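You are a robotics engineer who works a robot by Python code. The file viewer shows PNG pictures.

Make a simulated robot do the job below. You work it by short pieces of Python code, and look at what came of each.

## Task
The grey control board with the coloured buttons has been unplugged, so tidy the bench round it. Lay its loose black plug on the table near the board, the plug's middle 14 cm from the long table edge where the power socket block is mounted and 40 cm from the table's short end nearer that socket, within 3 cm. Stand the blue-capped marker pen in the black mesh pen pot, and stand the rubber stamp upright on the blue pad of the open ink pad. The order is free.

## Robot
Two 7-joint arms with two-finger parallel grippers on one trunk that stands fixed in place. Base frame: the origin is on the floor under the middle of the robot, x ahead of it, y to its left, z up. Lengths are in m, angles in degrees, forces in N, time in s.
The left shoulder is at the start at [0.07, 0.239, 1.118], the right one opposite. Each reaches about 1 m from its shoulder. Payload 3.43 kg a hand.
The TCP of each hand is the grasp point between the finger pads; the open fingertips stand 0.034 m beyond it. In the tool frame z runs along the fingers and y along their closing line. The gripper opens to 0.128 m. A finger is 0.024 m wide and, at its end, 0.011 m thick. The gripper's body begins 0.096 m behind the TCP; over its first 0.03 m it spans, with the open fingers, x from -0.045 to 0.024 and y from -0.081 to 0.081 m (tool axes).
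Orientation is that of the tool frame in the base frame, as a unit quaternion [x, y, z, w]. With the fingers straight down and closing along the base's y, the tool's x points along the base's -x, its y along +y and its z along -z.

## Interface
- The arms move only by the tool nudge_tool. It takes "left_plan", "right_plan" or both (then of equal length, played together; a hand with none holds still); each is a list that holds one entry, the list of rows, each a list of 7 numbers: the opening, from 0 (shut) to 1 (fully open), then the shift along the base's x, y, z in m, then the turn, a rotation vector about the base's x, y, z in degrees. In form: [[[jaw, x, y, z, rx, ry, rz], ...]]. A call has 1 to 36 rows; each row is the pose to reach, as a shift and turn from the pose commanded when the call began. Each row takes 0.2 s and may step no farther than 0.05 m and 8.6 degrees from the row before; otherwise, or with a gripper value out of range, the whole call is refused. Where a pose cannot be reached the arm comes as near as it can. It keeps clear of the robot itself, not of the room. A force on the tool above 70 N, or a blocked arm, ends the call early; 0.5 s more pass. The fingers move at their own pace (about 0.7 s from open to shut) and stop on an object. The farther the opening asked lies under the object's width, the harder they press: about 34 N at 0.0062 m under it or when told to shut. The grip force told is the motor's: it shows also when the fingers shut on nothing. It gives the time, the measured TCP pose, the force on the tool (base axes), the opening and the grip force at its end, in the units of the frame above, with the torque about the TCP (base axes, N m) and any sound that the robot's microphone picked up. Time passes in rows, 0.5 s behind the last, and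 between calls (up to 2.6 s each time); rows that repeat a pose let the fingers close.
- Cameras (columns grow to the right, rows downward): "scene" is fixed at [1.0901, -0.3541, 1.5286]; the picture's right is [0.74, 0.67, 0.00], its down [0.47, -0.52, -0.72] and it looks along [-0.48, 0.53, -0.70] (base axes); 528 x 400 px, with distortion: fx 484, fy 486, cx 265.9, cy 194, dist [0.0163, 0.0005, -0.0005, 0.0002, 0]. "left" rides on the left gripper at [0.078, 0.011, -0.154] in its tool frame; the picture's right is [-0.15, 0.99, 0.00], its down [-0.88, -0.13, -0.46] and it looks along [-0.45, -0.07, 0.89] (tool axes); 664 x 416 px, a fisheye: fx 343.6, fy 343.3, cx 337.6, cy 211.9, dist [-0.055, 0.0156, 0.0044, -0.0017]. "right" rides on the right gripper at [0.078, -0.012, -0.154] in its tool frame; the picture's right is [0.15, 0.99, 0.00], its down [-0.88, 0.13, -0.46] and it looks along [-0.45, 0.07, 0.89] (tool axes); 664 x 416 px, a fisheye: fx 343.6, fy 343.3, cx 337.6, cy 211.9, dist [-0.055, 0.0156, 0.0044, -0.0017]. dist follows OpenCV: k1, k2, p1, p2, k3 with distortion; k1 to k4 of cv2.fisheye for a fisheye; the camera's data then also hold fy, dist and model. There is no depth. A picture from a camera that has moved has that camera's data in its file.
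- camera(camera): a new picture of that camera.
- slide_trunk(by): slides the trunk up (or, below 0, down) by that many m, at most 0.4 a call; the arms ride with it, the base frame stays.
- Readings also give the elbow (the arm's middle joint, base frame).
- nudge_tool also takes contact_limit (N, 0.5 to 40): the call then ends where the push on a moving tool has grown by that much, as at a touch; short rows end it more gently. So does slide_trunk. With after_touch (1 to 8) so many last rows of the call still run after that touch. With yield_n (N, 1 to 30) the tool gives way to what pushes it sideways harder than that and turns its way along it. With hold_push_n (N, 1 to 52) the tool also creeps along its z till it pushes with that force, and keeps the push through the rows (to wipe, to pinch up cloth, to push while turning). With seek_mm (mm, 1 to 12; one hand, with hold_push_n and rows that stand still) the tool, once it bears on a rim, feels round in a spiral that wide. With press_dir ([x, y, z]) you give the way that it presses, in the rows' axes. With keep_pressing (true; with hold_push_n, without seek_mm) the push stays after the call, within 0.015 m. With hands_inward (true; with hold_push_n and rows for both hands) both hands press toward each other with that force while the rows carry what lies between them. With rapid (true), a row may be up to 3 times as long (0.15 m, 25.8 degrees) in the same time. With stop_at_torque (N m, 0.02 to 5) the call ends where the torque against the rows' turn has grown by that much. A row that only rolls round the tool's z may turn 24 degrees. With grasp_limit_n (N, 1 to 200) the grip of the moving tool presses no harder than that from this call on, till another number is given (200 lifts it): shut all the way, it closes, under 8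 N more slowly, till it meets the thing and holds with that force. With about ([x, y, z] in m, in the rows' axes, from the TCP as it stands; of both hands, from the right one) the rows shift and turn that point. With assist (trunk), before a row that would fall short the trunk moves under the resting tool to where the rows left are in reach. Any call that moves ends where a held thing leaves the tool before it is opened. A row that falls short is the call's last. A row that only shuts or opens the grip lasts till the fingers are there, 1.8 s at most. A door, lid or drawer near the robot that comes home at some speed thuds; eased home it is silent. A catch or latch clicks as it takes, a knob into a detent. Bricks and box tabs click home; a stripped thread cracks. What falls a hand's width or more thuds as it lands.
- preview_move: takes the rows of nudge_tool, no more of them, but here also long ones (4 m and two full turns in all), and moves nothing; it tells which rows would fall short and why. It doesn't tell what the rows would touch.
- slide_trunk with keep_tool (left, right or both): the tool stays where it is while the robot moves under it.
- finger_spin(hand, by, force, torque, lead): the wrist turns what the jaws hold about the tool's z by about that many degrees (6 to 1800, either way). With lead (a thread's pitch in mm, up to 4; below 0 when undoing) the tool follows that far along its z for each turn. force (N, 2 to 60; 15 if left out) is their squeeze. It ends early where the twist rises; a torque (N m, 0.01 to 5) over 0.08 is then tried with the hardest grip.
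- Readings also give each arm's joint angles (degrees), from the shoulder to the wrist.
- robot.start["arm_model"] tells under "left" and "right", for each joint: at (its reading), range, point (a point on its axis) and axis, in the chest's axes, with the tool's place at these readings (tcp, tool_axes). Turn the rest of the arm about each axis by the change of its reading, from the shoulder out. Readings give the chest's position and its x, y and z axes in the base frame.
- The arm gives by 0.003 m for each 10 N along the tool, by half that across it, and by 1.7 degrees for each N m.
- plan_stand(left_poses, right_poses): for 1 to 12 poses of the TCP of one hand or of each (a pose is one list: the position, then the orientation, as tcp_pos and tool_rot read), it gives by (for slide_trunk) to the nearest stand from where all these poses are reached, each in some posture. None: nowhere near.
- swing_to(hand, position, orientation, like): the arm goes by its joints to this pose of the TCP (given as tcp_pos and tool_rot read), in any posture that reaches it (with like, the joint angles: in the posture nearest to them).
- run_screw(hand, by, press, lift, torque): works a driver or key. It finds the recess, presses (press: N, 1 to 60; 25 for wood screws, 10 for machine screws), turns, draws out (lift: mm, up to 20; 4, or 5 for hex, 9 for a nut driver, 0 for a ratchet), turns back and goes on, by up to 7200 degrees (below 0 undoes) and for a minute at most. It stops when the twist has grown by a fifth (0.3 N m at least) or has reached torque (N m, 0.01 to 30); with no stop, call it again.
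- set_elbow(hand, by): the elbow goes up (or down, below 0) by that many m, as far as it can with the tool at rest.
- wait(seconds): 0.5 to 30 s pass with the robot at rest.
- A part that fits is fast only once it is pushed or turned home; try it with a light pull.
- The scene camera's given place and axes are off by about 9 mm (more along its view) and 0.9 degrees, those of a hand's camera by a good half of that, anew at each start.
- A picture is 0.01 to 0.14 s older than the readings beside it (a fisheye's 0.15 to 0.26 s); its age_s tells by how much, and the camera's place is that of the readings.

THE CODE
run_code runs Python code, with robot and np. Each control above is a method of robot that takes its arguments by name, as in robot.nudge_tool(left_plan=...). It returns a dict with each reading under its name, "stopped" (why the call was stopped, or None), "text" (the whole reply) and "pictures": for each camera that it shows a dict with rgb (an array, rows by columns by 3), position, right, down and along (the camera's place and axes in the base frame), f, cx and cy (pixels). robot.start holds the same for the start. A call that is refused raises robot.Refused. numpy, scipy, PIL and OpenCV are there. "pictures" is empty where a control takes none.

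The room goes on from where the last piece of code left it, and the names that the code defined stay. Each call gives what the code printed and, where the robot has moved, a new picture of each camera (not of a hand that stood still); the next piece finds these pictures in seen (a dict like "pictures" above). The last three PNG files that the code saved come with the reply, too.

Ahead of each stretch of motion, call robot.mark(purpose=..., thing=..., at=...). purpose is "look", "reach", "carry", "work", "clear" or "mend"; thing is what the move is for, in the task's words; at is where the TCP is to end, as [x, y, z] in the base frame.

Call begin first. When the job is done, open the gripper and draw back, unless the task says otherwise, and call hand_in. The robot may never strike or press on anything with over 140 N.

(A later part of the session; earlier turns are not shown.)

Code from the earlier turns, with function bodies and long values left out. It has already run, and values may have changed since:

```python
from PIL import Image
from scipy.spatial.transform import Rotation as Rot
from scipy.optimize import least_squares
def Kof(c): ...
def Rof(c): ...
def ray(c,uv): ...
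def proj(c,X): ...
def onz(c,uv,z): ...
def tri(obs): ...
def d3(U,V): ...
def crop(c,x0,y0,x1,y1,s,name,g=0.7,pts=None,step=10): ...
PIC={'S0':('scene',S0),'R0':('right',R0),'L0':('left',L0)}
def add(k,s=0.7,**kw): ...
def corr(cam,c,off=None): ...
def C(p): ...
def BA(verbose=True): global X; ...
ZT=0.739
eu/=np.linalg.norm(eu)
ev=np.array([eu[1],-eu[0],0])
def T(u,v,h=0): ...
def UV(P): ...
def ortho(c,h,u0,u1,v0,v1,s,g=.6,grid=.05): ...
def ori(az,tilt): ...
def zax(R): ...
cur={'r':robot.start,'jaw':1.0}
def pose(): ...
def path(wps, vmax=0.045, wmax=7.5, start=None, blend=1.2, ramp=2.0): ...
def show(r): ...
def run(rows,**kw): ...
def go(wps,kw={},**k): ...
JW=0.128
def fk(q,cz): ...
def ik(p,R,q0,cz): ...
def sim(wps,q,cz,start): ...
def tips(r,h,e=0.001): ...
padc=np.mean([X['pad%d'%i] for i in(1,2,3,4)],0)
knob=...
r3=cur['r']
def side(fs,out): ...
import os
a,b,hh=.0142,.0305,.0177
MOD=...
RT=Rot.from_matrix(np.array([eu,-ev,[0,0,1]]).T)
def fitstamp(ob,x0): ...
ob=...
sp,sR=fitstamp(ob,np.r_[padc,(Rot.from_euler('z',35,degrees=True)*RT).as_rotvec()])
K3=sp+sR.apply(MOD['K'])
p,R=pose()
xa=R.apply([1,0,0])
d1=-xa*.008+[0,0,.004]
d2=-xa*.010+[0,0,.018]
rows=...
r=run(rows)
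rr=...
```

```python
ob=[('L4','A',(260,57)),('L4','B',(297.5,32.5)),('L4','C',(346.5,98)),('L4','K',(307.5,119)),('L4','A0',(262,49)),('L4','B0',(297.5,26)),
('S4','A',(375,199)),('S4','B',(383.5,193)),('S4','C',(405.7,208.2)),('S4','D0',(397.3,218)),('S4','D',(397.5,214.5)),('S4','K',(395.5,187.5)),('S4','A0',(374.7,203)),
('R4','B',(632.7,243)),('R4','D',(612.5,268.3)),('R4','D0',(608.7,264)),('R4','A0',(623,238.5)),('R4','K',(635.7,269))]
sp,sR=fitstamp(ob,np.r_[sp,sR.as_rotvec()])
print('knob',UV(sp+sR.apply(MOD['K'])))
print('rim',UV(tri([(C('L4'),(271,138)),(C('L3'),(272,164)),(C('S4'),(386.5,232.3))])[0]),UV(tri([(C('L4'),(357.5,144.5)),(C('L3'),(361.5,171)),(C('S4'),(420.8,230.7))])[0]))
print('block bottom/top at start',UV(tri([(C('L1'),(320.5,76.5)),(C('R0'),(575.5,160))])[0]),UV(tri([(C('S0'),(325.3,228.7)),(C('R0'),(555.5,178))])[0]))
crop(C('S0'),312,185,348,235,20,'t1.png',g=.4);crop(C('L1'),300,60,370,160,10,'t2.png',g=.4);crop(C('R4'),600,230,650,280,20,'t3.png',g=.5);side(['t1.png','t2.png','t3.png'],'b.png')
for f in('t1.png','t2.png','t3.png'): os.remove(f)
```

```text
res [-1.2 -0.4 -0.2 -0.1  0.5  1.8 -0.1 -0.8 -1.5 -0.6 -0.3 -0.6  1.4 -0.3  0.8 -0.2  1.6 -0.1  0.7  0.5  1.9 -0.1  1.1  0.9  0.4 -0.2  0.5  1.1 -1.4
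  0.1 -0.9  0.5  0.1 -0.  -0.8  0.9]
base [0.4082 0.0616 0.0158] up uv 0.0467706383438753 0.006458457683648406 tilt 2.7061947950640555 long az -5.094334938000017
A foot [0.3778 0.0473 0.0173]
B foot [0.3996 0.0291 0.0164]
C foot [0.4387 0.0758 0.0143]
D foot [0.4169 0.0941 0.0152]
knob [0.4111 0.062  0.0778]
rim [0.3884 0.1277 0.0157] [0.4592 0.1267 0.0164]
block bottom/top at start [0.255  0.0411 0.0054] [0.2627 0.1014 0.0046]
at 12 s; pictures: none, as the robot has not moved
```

```python
Rg=ori(-5.5,25);tipc=sp+sR.apply([0,0,.0097]);gp=tipc-.034*zax(Rg)
rows,ab=path([(gp-.055*zax(Rg),Rg,.44),(gp,Rg,.36)],vmax=.022,wmax=6)
Kn=sp+sR.apply(MOD['K'])
def fdist(P,R,J,Q):
    q=R.inv().apply(Q-P);w=J*JW/2;q[1]=abs(q[1])
    return np.linalg.norm(q-np.clip(q,[-.012,w,-.096],[.012,w+.016,.034]))
cl=[min(fdist(P,R,J,Kn+[0,0,dz]) for dz in(-.004,0,.004))-.015 for P,R,J in ab];print(np.round(cl,4))
pv=robot.preview_move(left_plan=[rows])['text'];print(pv)
if 'every row' in pv and min(cl)>.005:
    robot.mark(purpose='mend',thing='rubber stamp',at=gp.tolist())
    rows.append([0.0]+rows[-1][1:]);r=run(rows);r5=r;print(gp)
    for cam,n in(('left','L5'),('scene','S5'),('right','R5')):
        rr=robot.camera(camera=cam);PIC[n]=(cam,rr['pictures'][cam])
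    mp=[sp+sR.apply(v) for v in MOD.values()]
    crop(C('L5'),250,110,430,330,5,'a.png',pts=mp)
    crop(C('S5'),360,160,440,245,12,'t1.png',pts=mp);crop(C('R5'),580,210,664,295,12,'t2.png',pts=mp);side(['t1.png','t2.png'],'b.png')
    for f in('t1.png','t2.png'): os.remove(f)
```

```text
[0.0194 0.017  0.0126 0.0104 0.0106 0.0113 0.0103 0.009  0.0086]
every row is in reach
t 15.0 stopped None
left_tcp_pos: [0.7818, 0.3864, 0.7948]
left_tool_rot: [0.047, 0.975, -0.011, 0.215]
left_contact_force: [-0.1, -0.5, 0.0]
left_torque: [-0.01, 0.05, -0.02]
left_grip_width: 0.0271
left_grasp_force: 13.8
left_joint angles: [83.0, 48.5, -76.7, 80.7, 73.0, -74.6, 26.5]
left_elbow: [0.3743, 0.5382, 0.9743]
left joints allow a turn about the tool's z of: [200.0, -150.0]
trunk travel left (down, up): [-0.48, 0.46]
chest position: [0.0045, 0.0007, 1.0027]
uvh [0.4004 0.0494 0.0558]
[0.782  0.385  0.7953]
at 15 s; pictures: scene, left, a.png, b.png
```

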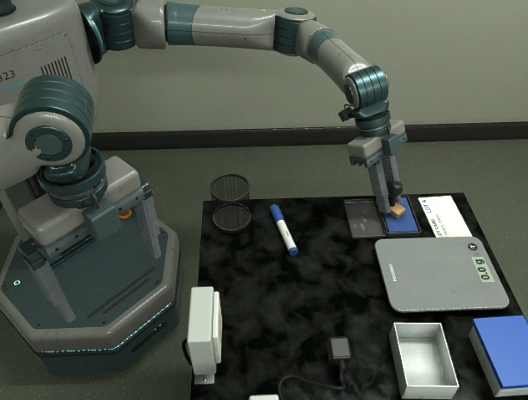

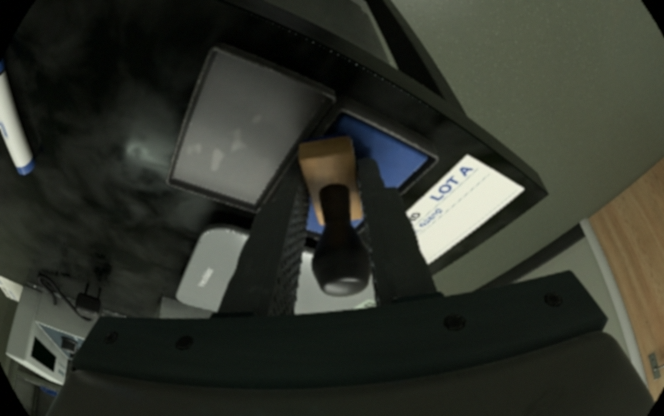

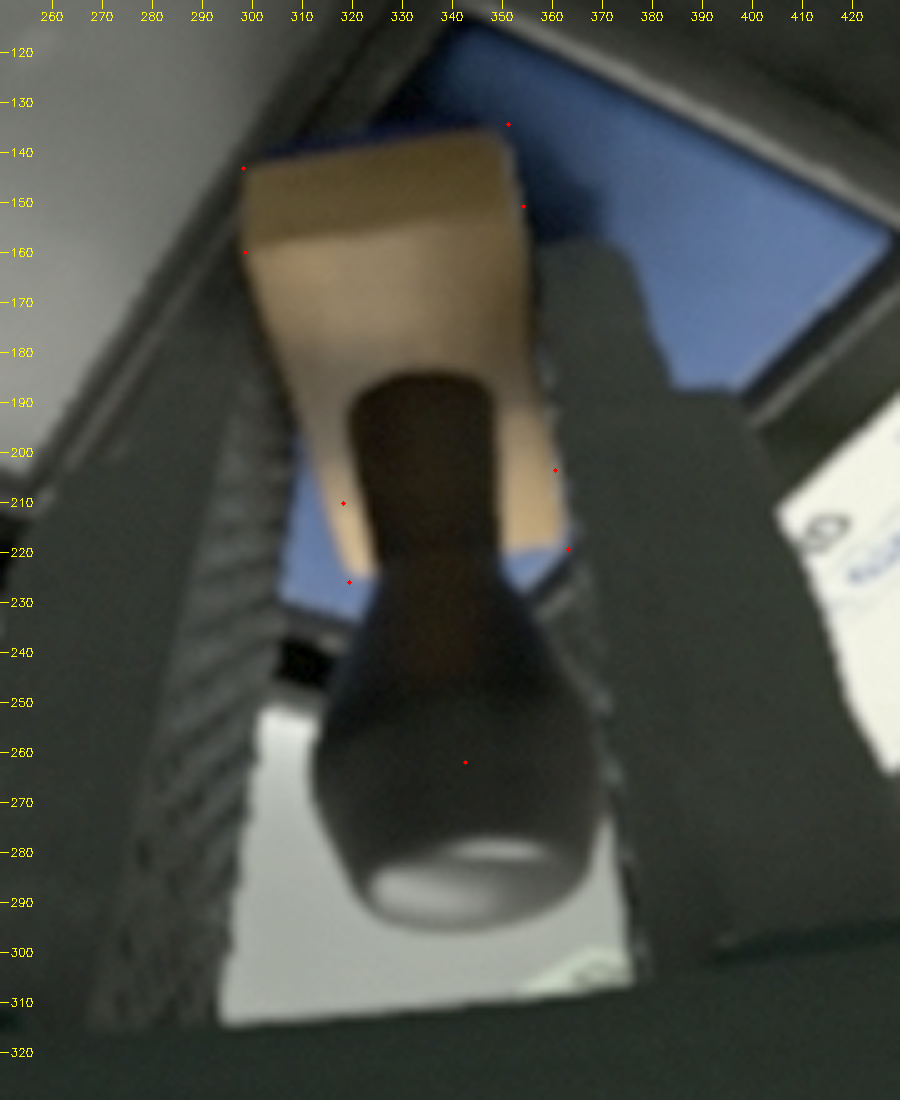

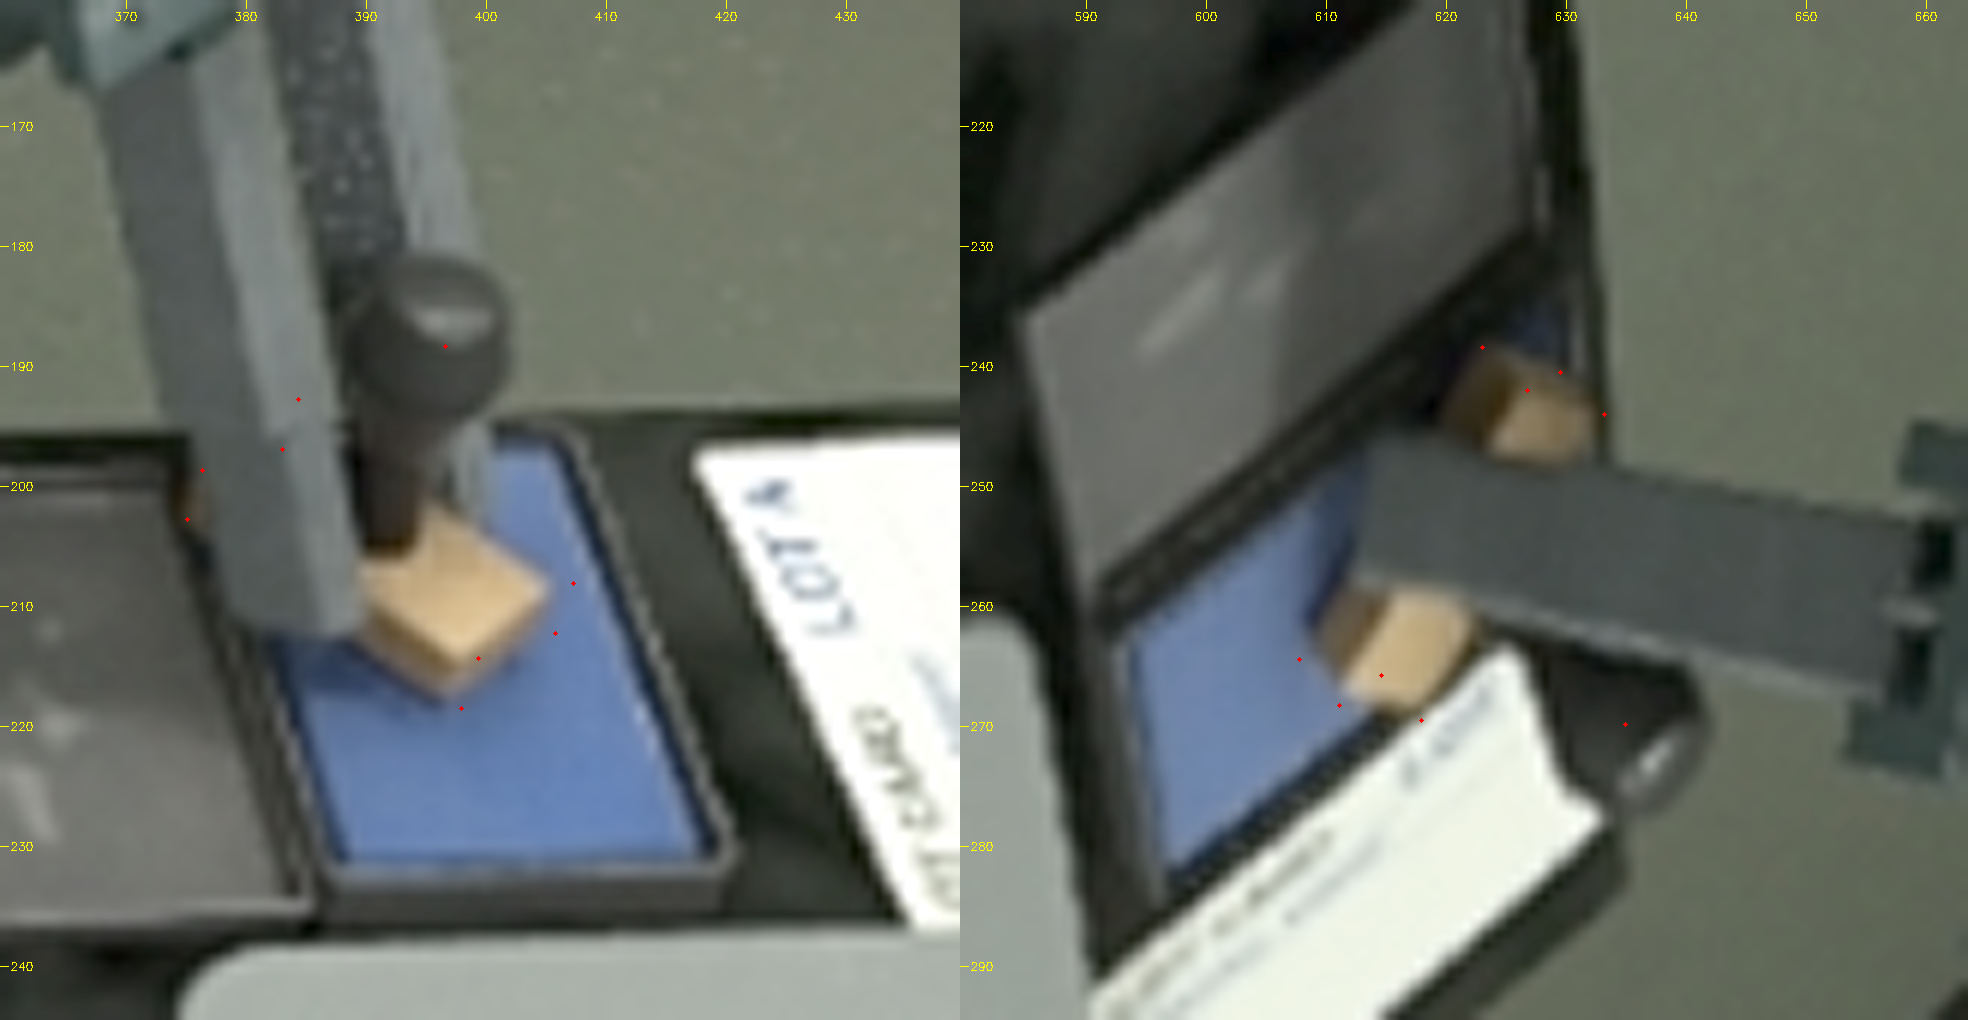

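```python
p,R=pose();relb=R.inv().apply(sp-p);relb[1]=0;print(relb)
Rp=ori(-45,26.8);place=padc-Rp.apply(relb);print(place)
robot.mark(purpose='mend',thing='rubber stamp',at=place.tolist())
rows,ab=path([(p+[0,0,.014],R,0),(place+[0,0,.016],Rp,0),(place+[0,0,.005],Rp,0)],vmax=.012,wmax=7,blend=.7)
pv=robot.preview_move(left_plan=[rows])['text'];print(pv)
def snap(n):
    for cam,l in(('left','L'),('scene','S'),('right','R')):
        rr=robot.camera(camera=cam);PIC[l+str(n)]=(cam,rr['pictures'][cam])
def padviews(n,pts=None,box=(250,80,430,320)):
    crop(C('L%d'%n),*box,4,'t0.png',pts=pts);crop(C('S%d'%n),365,165,435,245,10,'t1.png',pts=pts);crop(C('R%d'%n),585,225,655,305,10,'t2.png',pts=pts);side(['t0.png','t1.png','t2.png'],'b.png')
    for f in('t0.png','t1.png','t2.png'): os.remove(f)
if 'every row' in pv:
    r=run(rows);snap(6);padviews(6)
```

```text
[0.0038 0.     0.0423]
[0.8057 0.3963 0.7914]
every row is in reach
t 17.5 stopped None
left_tcp_pos: [0.8046, 0.3939, 0.796]
left_tool_rot: [0.369, 0.9, -0.088, 0.214]
left_contact_force: [-0.4, -0.5, -0.1]
left_torque: [0.01, 0.01, -0.02]
left_grip_width: 0.0269
left_grasp_force: 19.4
left_joint angles: [81.2, 44.8, -69.8, 61.1, 91.3, -75.7, -31.2]
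left_elbow: [0.3916, 0.5198, 0.962]
left joints allow a turn about the tool's z of: [140.0, -200.0]
trunk travel left (down, up): [-0.48, 0.46]
chest position: [0.0046, 0.0008, 1.0027]
uvh [0.4219 0.0602 0.057 ]
at 17 s; pictures: scene, left
```

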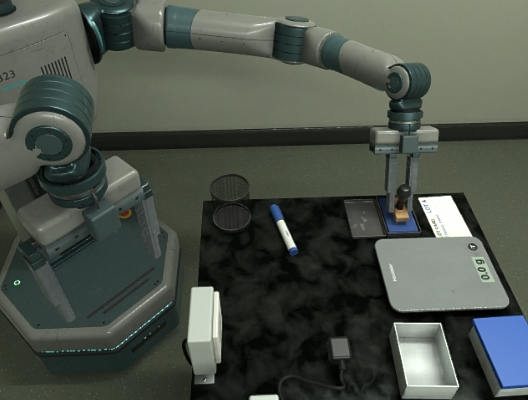

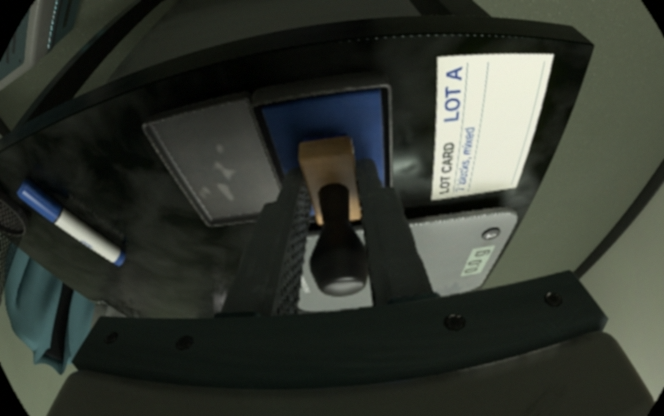

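```python
p,R=pose();dxy=(place-p)*[.7,.7,0]
robot.mark(purpose='mend',thing='rubber stamp',at=place.tolist())
rows=[[0,*(dxy*min(1,(i+1)/2)+[0,0,-.0015*(i+1)]).tolist(),0,0,0] for i in range(7)]
r=run(rows,contact_limit=2.5);snap(7)
def padviews(n,pts=None,box=(250,70,430,320)):
    crop(C('L%d'%n),*box,4,'t0.png',pts=pts);crop(C('S%d'%n),365,165,435,245,8,'t1.png',pts=pts);crop(C('R%d'%n),585,225,655,305,8,'t2.png',pts=pts);side(['t0.png','t1.png','t2.png'],'pad%d.png'%n)
    for f in('t0.png','t1.png','t2.png'): os.remove(f)
padviews(7)
```

```text
t 19.0 stopped stopped in row 5 (left hand): the force on the tool changed by as much as was asked; the commanded pose now lies on the row's line, as far along as the tool got
left_tcp_pos: [0.8053, 0.3966, 0.7928]
left_tool_rot: [0.37, 0.9, -0.089, 0.215]
left_contact_force: [-0.8, 0.3, 2.3]
left_torque: [-0.01, 0.01, 0.0]
left_grip_width: 0.0269
left_grasp_force: 20.0
left_joint angles: [82.5, 44.9, -72.3, 60.4, 93.0, -74.6, -31.7]
left_elbow: [0.3955, 0.5205, 0.9636]
left joints allow a turn about the tool's z of: [140.0, -200.0]
trunk travel left (down, up): [-0.48, 0.46]
chest position: [0.0042, 0.0011, 0.9986]
stopped in row 5 (left hand): the force on the tool changed by as much as was asked; the commanded pose now lies on the row's line, as far along as the tool got
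uvh [0.4243 0.0588 0.0538]
at 19 s; pictures: scene, left, pad7.png
```

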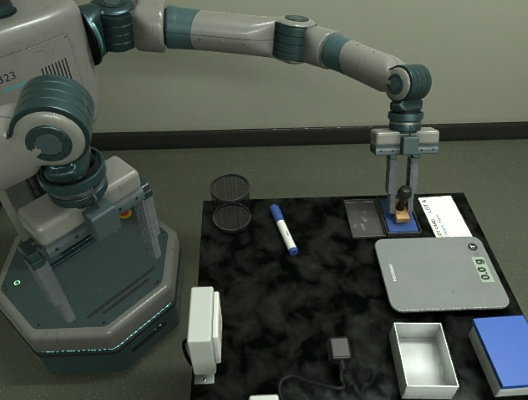

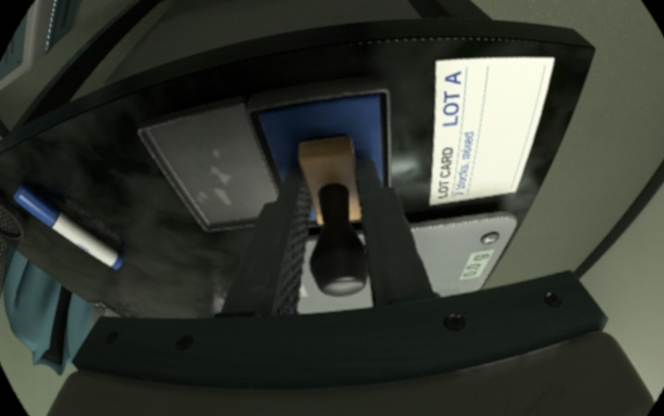

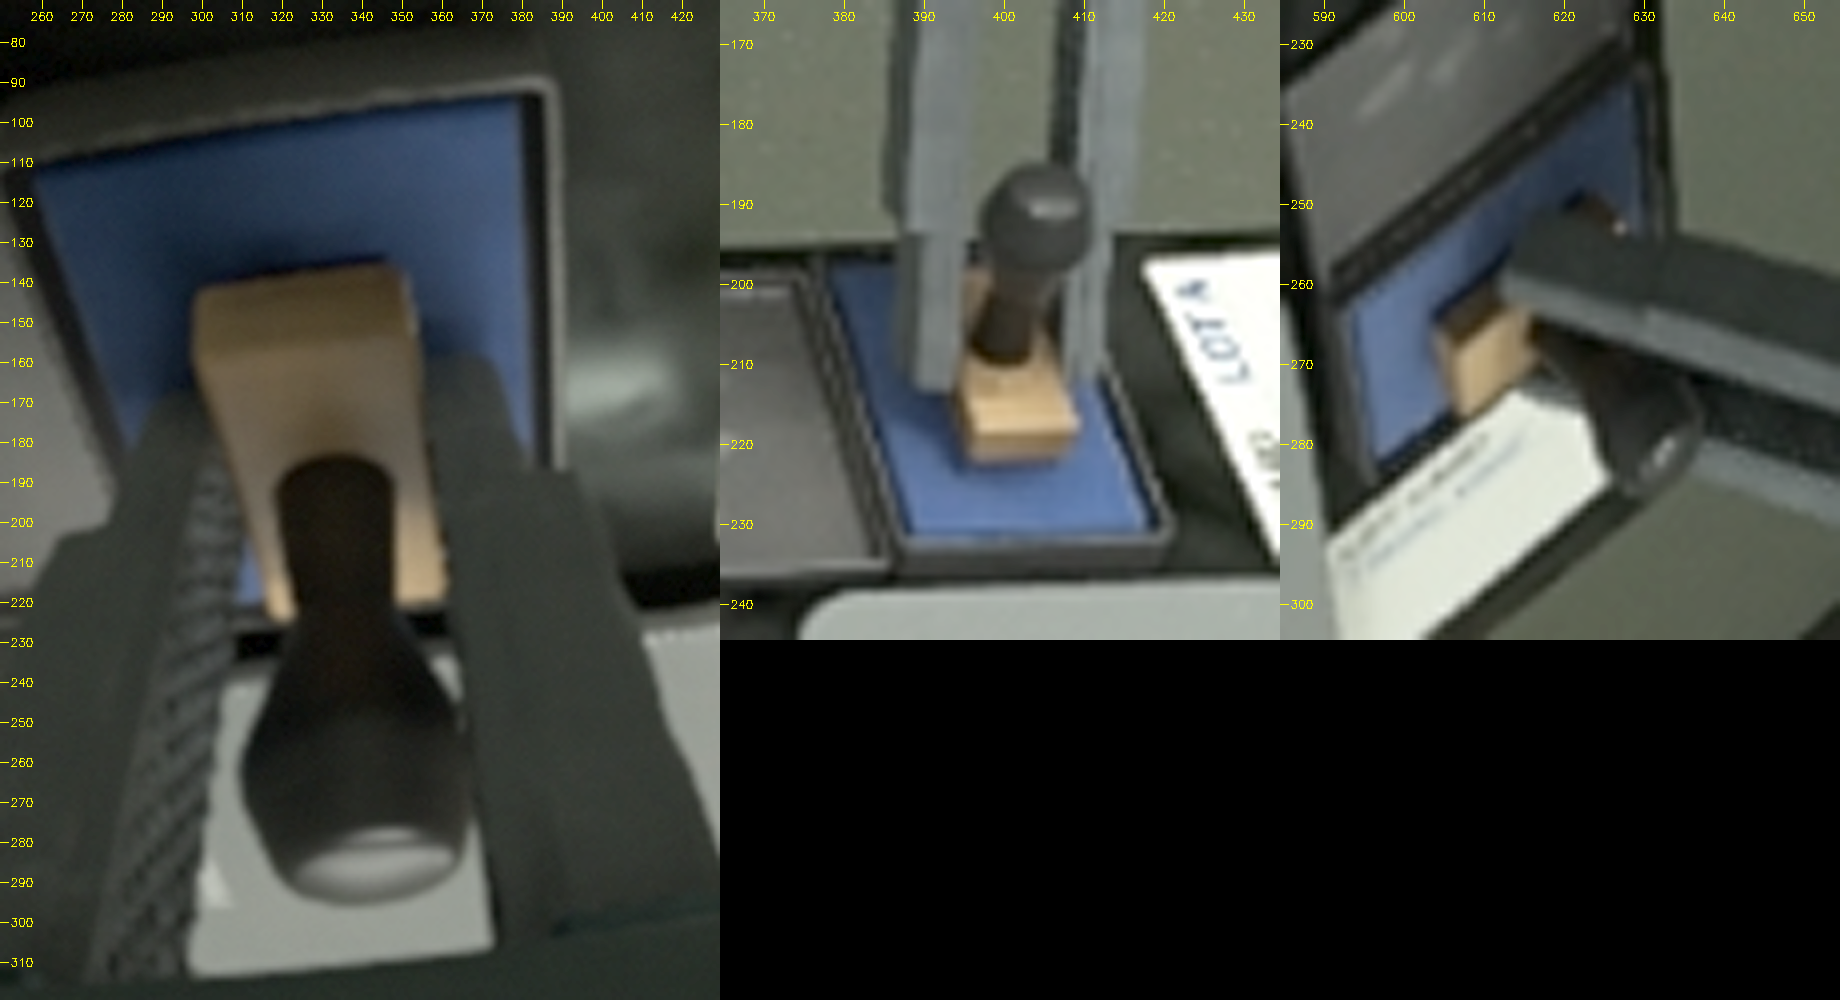

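```python
p,R=pose();Kn=padc+[0,0,.062]
back=p-.09*zax(R)+[0,0,.02]
robot.mark(purpose='clear',thing='rubber stamp',at=back.tolist())
rows,ab=path([(back,R,.46)],start=(p,R,.32),vmax=.04)
rows=[[.32,0,0,0,0,0,0]]+rows
print(np.round([fdist(P,Q,J,Kn)-.015 for P,Q,J in ab],4))
r=run(rows)
Rpl=ori(-45,45);plugc=T(.246,.39,.018);gpl=plugc-.026*zax(Rpl);pre=gpl-.07*zax(Rpl)
rows,ab=path([(T(.35,.10,.165),ori(-45,33),.46),(pre,Rpl,.46)])
cl=[fdist(P,Q,J,Kn)-.017 for P,Q,J in ab];print(np.round(cl,3))
pv=robot.preview_move(left_plan=[rows])['text'];print(pv)
if r['stopped'] is None and 'every row' in pv and min(cl)>.015:
    robot.mark(purpose='reach',thing='black plug',at=gpl.tolist())
    r=run(rows);r8=r;snap(8);crop(C('L8'),220,110,460,300,6,'plug8.png',g=.5,pts=[T(u,v,h) for u in(.232,.261) for v in(.372,.41) for h in(0,.036)])
    crop(C('S8'),365,165,435,245,8,'t1.png');crop(C('R8'),585,225,655,305,8,'t2.png');side(['t1.png','t2.png'],'pad8.png');os.remove('t1.png');os.remove('t2.png')
```

```text
[0.009  0.0101 0.0228 0.0456 0.054 ]
t 21.0 stopped None
left_tcp_pos: [0.7765, 0.4262, 0.8934]
left_tool_rot: [0.371, 0.899, -0.089, 0.215]
left_contact_force: [0.0, 0.6, 0.4]
left_torque: [0.0, -0.06, -0.02]
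left_grip_width: 0.0572
left_grasp_force: 0.0
left_joint angles: [89.5, 48.8, -69.0, 63.4, 94.1, -84.8, -30.4]
left_elbow: [0.3752, 0.5383, 1.007]
left joints allow a turn about the tool's z of: [140.0, -200.0]
trunk travel left (down, up): [-0.48, 0.46]
chest position: [0.0043, 0.0013, 0.9986]
uvh [0.4248 0.0175 0.1544]
[0.048 0.035 0.035 0.055 0.084 0.111 0.136 0.159 0.182 0.203 0.211]
every row is in reach
t 23.9 stopped None
left_tcp_pos: [0.8662, 0.0829, 0.8246]
left_tool_rot: [0.355, 0.853, -0.146, 0.352]
left_contact_force: [-0.1, -0.5, -0.4]
left_torque: [0.0, 0.0, -0.03]
left_grip_width: 0.0572
left_grasp_force: 0.0
left_joint angles: [81.0, 24.8, -71.7, 67.2, 81.1, -55.1, -6.4]
left_elbow: [0.468, 0.3945, 0.9474]
left joints allow a turn about the tool's z of: [160.0, -180.0]
trunk travel left (down, up): [-0.48, 0.46]
chest position: [0.0061, -0.0007, 0.9984]
uvh [0.2456 0.3237 0.0856]
at 24 s; pictures: scene, left, plug8.png, pad8.png
```

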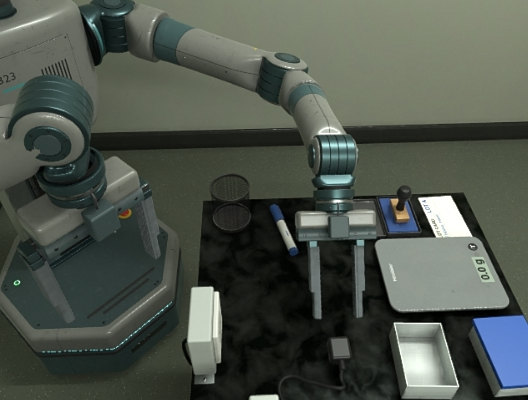

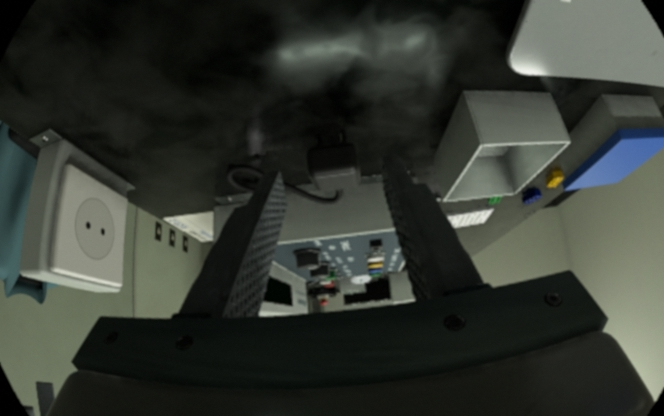

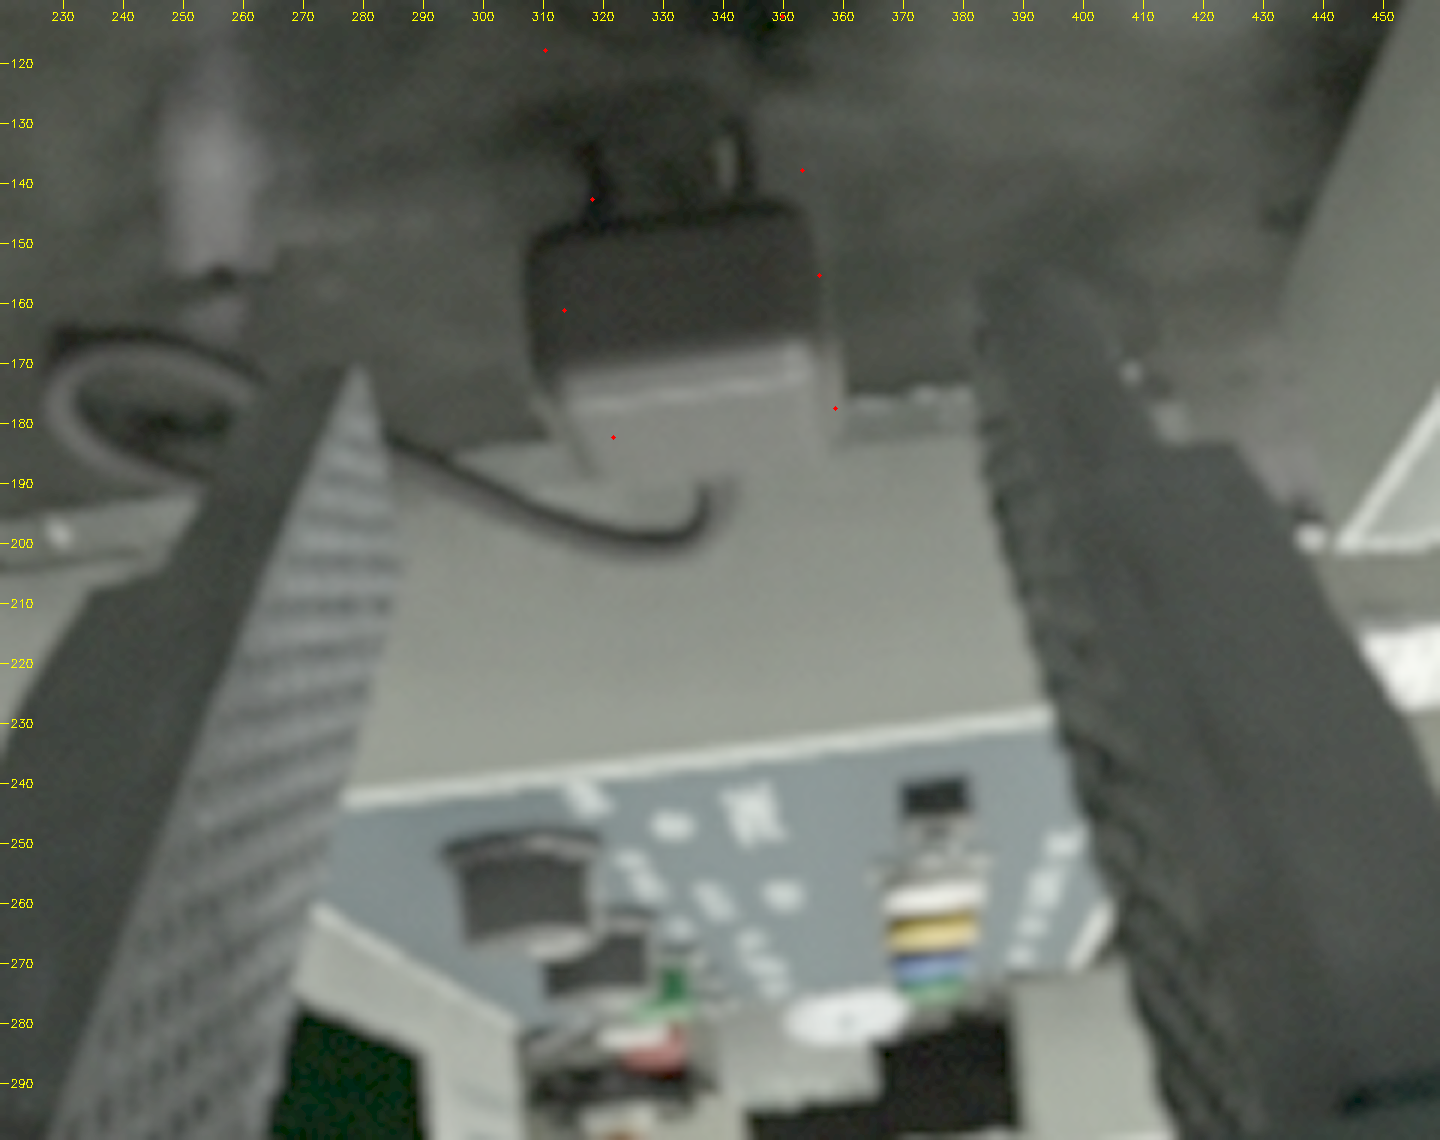

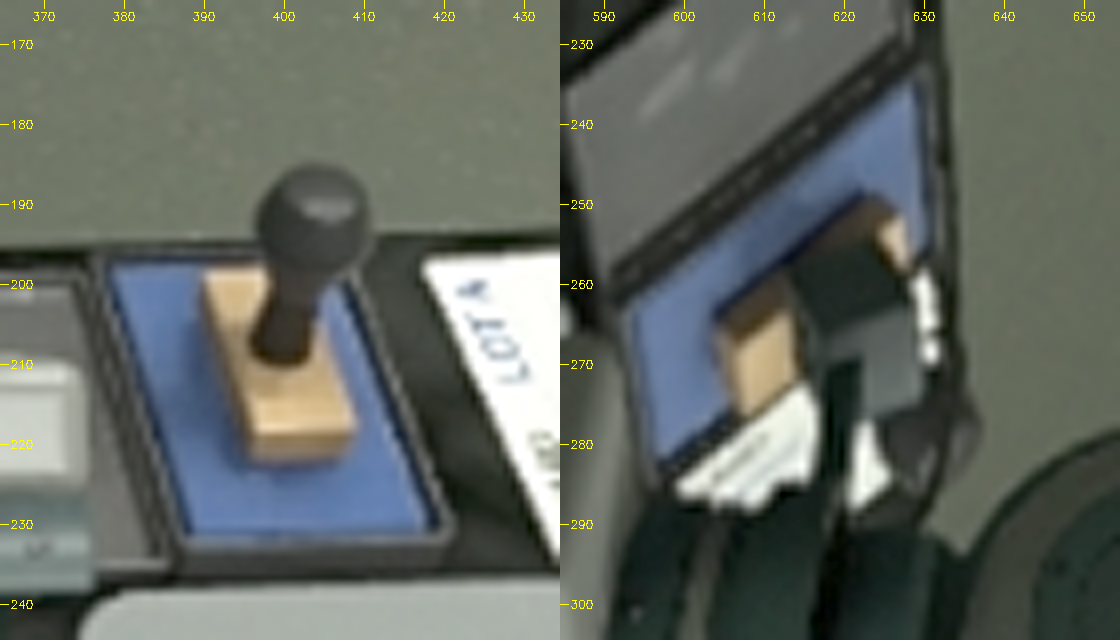

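```python
def avg(cam,n,k=6):
    ps=[robot.camera(camera=cam)['pictures'][cam] for _ in range(k)]
    d=dict(ps[0]);d['rgb']=np.mean([q['rgb'] for q in ps],0).round().astype(np.uint8);PIC[n]=(cam,d)
avg('left','L8');avg('scene','S8');avg('right','R8')
def bright(c,g): d=dict(c);d['rgb']=np.clip(c['rgb'].astype(float)*g,0,255).astype(np.uint8);return d
crop(bright(C('L8'),2.8),290,110,380,210,10,'t0.png',g=.7);crop(bright(C('S8'),2),315,325,365,395,14,'t1.png');side(['t0.png','t1.png'],'plugA.png')
crop(bright(C('R8'),2.5),360,250,480,330,10,'plugB.png');crop(bright(C('L5'),2.5),30,255,120,325,10,'t0.png');crop(bright(C('L4'),2.5),110,250,190,320,10,'t1.png');side(['t0.png','t1.png'],'plugC.png');os.remove('t0.png');os.remove('t1.png')
for nme,o in {'topFL':[('L8',(314.5,177.5)),('S8',(330.3,338))],'topFR':[('L8',(354,172.5)),('S8',(346.7,337.5))],'topBL':[('L8',(320,191)),('S8',(333,356))],
 'bend':[('L8',(332,200)),('S8',(343,387)),('R0',(406,274))],'loop':[('L8',(232,173)),('S8',(281,381)),('R0',(383,226))]}.items():
    P,e=tri([(C(a),uv) for a,uv in o]);print(nme,UV(P),e)
for uv in[(319,134),(341,131)]: print('pin on table',UV(onz(C('L8'),uv,ZT)))
```

```text
topFL [0.2299 0.3778 0.0454] [array([-1.4, -0. ]), array([0.6, 0. ])]
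topFR [0.2571 0.3781 0.0454] [array([-1.4, -0.1]), array([ 0.6, -0. ])]
topBL [0.2296 0.4084 0.0435] [array([-0.8, -0. ]), array([0.4, 0. ])]
bend [0.2363 0.4546 0.0346] [array([ 1.7, -0.7]), array([-1.4, -0.4]), array([-0.2,  0.5])]
loop [0.1434 0.4341 0.0045] [array([-2.6,  2.1]), array([-0.5,  4.2]), array([3.7, 0.1])]
pin on table [0.2347 0.3963 0.    ]
pin on table [0.2522 0.3965 0.    ]
at 24 s; pictures: plugA.png, plugB.png, plugC.png
```

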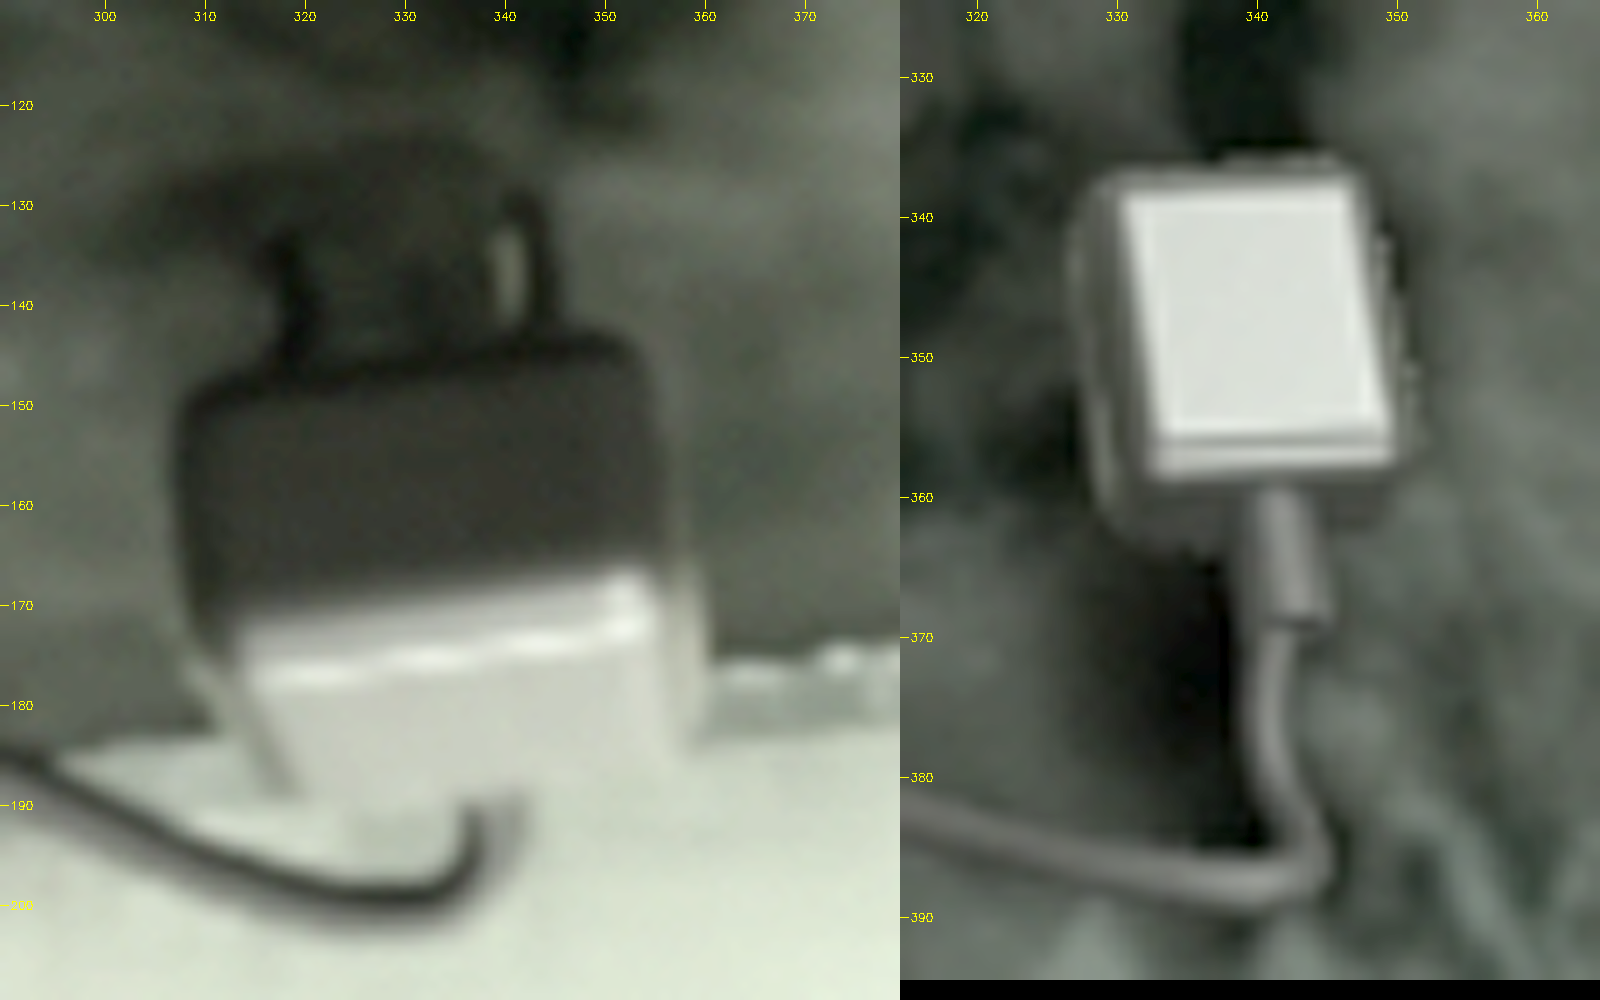

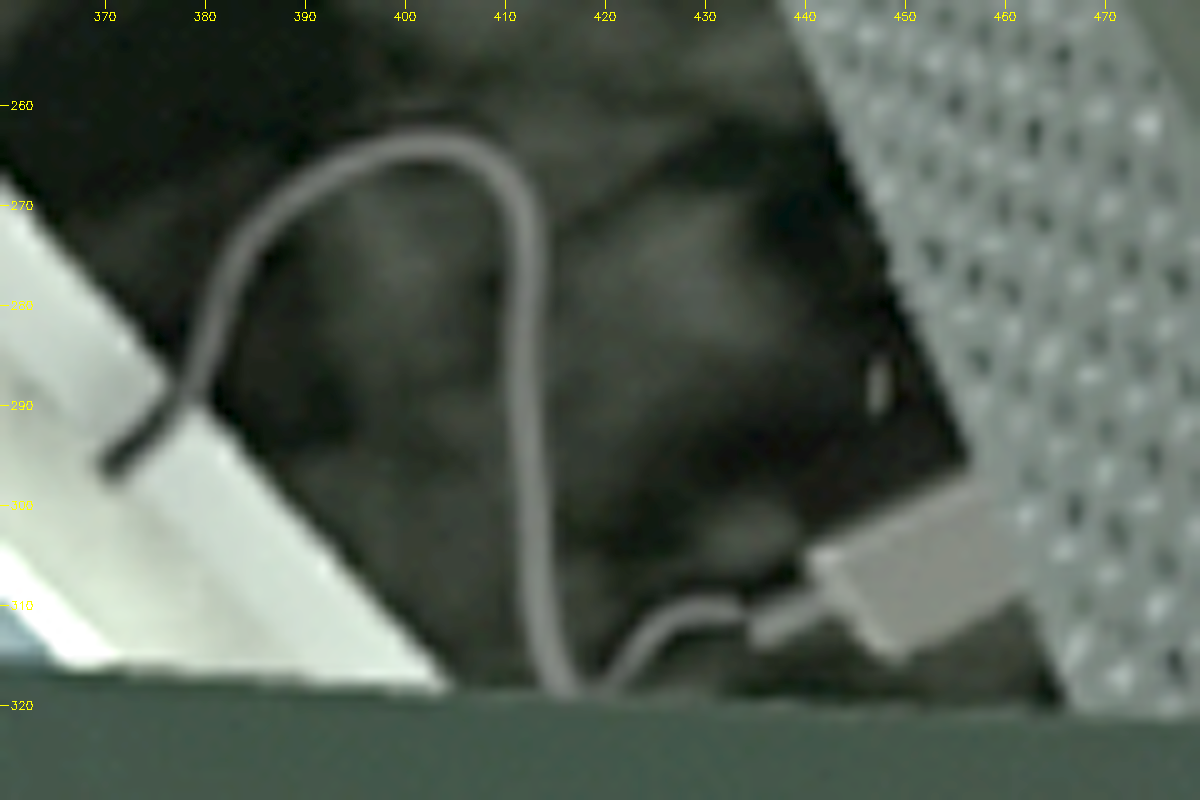

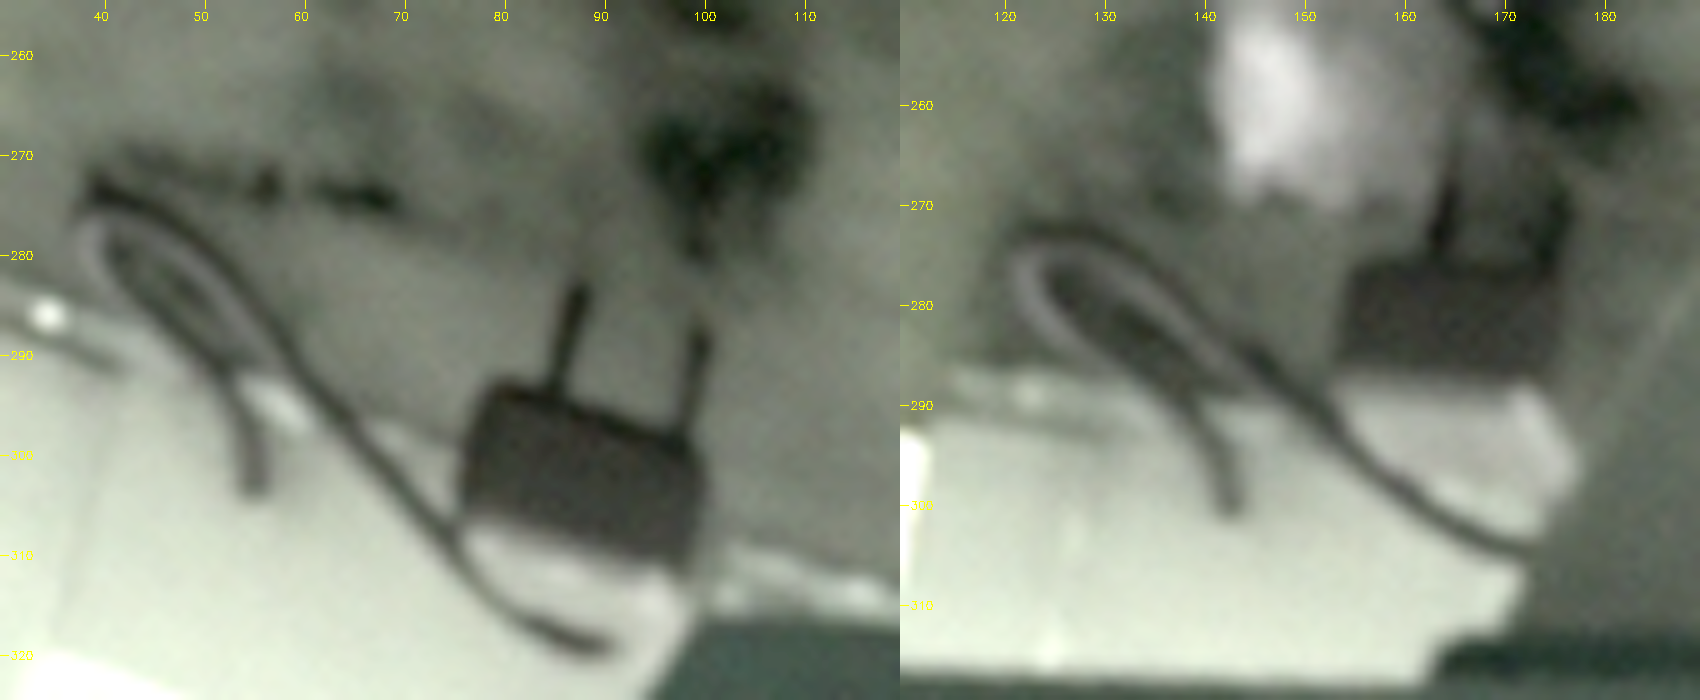

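```python
plugc=T(.2437,.395,.032);gpl=plugc-.022*zax(Rpl)
rows,ab=path([(gpl,Rpl,.42)],vmax=.025);pv=robot.preview_move(left_plan=[rows])['text'];print(pv,gpl)
if 'every row' in pv:
    robot.mark(purpose='reach',thing='black plug',at=gpl.tolist())
    rows.append([0.0]+rows[-1][1:]);r=run(rows);r9=r;snap(9)
    crop(bright(C('L9'),2),240,120,420,280,6,'t0.png');crop(bright(C('S9'),1.5),270,300,380,400,9,'t1.png');side(['t0.png','t1.png'],'plug9.png');os.remove('t0.png');os.remove('t1.png')
```

```text
every row is in reach [0.9043 0.0422 0.7866]
t 26.2 stopped None
left_tcp_pos: [0.9052, 0.0413, 0.7868]
left_tool_rot: [0.353, 0.853, -0.147, 0.354]
left_contact_force: [0.5, -0.4, 0.9]
left_torque: [0.0, -0.02, 0.03]
left_grip_width: 0.0353
left_grasp_force: 12.2
left_joint angles: [79.4, 15.4, -71.0, 52.3, 81.5, -51.8, -13.6]
left_elbow: [0.4862, 0.323, 0.933]
left joints allow a turn about the tool's z of: [150.0, -190.0]
trunk travel left (down, up): [-0.48, 0.46]
chest position: [0.0062, -0.0009, 0.9984]
uvh [0.2437 0.3807 0.0478]
at 26 s; pictures: scene, left
```

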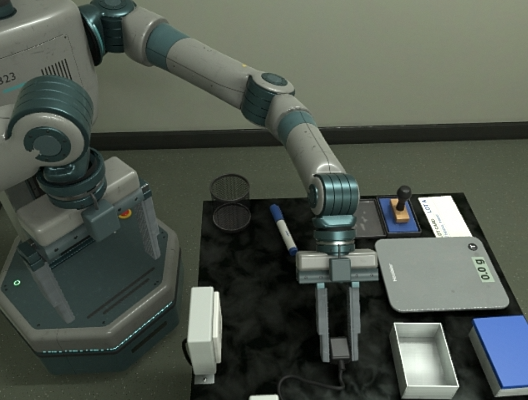

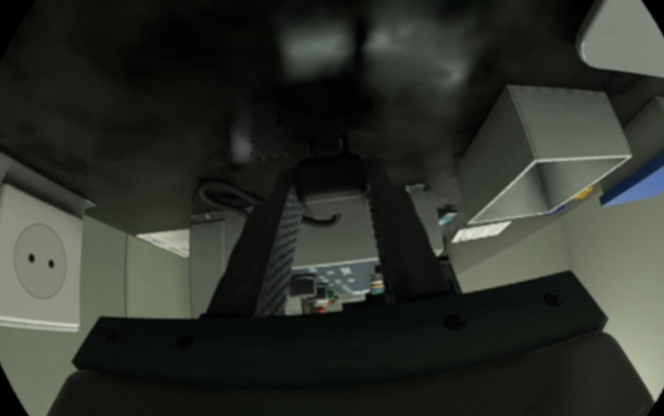

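```python
p,R=pose();goal=T(.139,.3993,.032);place=p+(goal-plugc);print(place)
robot.mark(purpose='carry',thing='black plug',at=place.tolist())
rows,ab=path([(p+[0,0,.022],R,0),(place+[0,0,.022],R,0),(place+[0,0,.005],R,0)],vmax=.025,blend=.8)
pv=robot.preview_move(left_plan=[rows])['text'];print(pv)
def plugviews(n):
    crop(bright(C('L%d'%n),2),230,100,430,260,5,'t0.png');crop(bright(C('S%d'%n),1.5),225,300,335,400,8,'t1.png');side(['t0.png','t1.png'],'plugv%d.png'%n)
    crop(bright(C('R%d'%n),1.8),340,210,470,325,8,'plugr%d.png'%n);os.remove('t0.png');os.remove('t1.png')
if 'every row' in pv:
    r=run(rows);snap(10);plugviews(10)
```

```text
[ 0.8342 -0.0358  0.7868]
every row is in reach
t 28.3 stopped None
left_tcp_pos: [0.8339, -0.0364, 0.7944]
left_tool_rot: [0.349, 0.853, -0.147, 0.359]
left_contact_force: [3.7, -1.2, 1.9]
left_torque: [-0.19, -0.21, 0.12]
left_grip_width: 0.0351
left_grasp_force: 19.9
left_joint angles: [79.7, 16.8, -76.6, 71.9, 69.3, -51.4, 10.9]
left_elbow: [0.4825, 0.3368, 0.928]
left joints allow a turn about the tool's z of: [180.0, -200.0]
trunk travel left (down, up): [-0.48, 0.46]
chest position: [0.0062, -0.0011, 0.9985]
uvh [0.1384 0.3853 0.0554]
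at 28 s; pictures: scene, left, plugv10.png, plugr10.png
```

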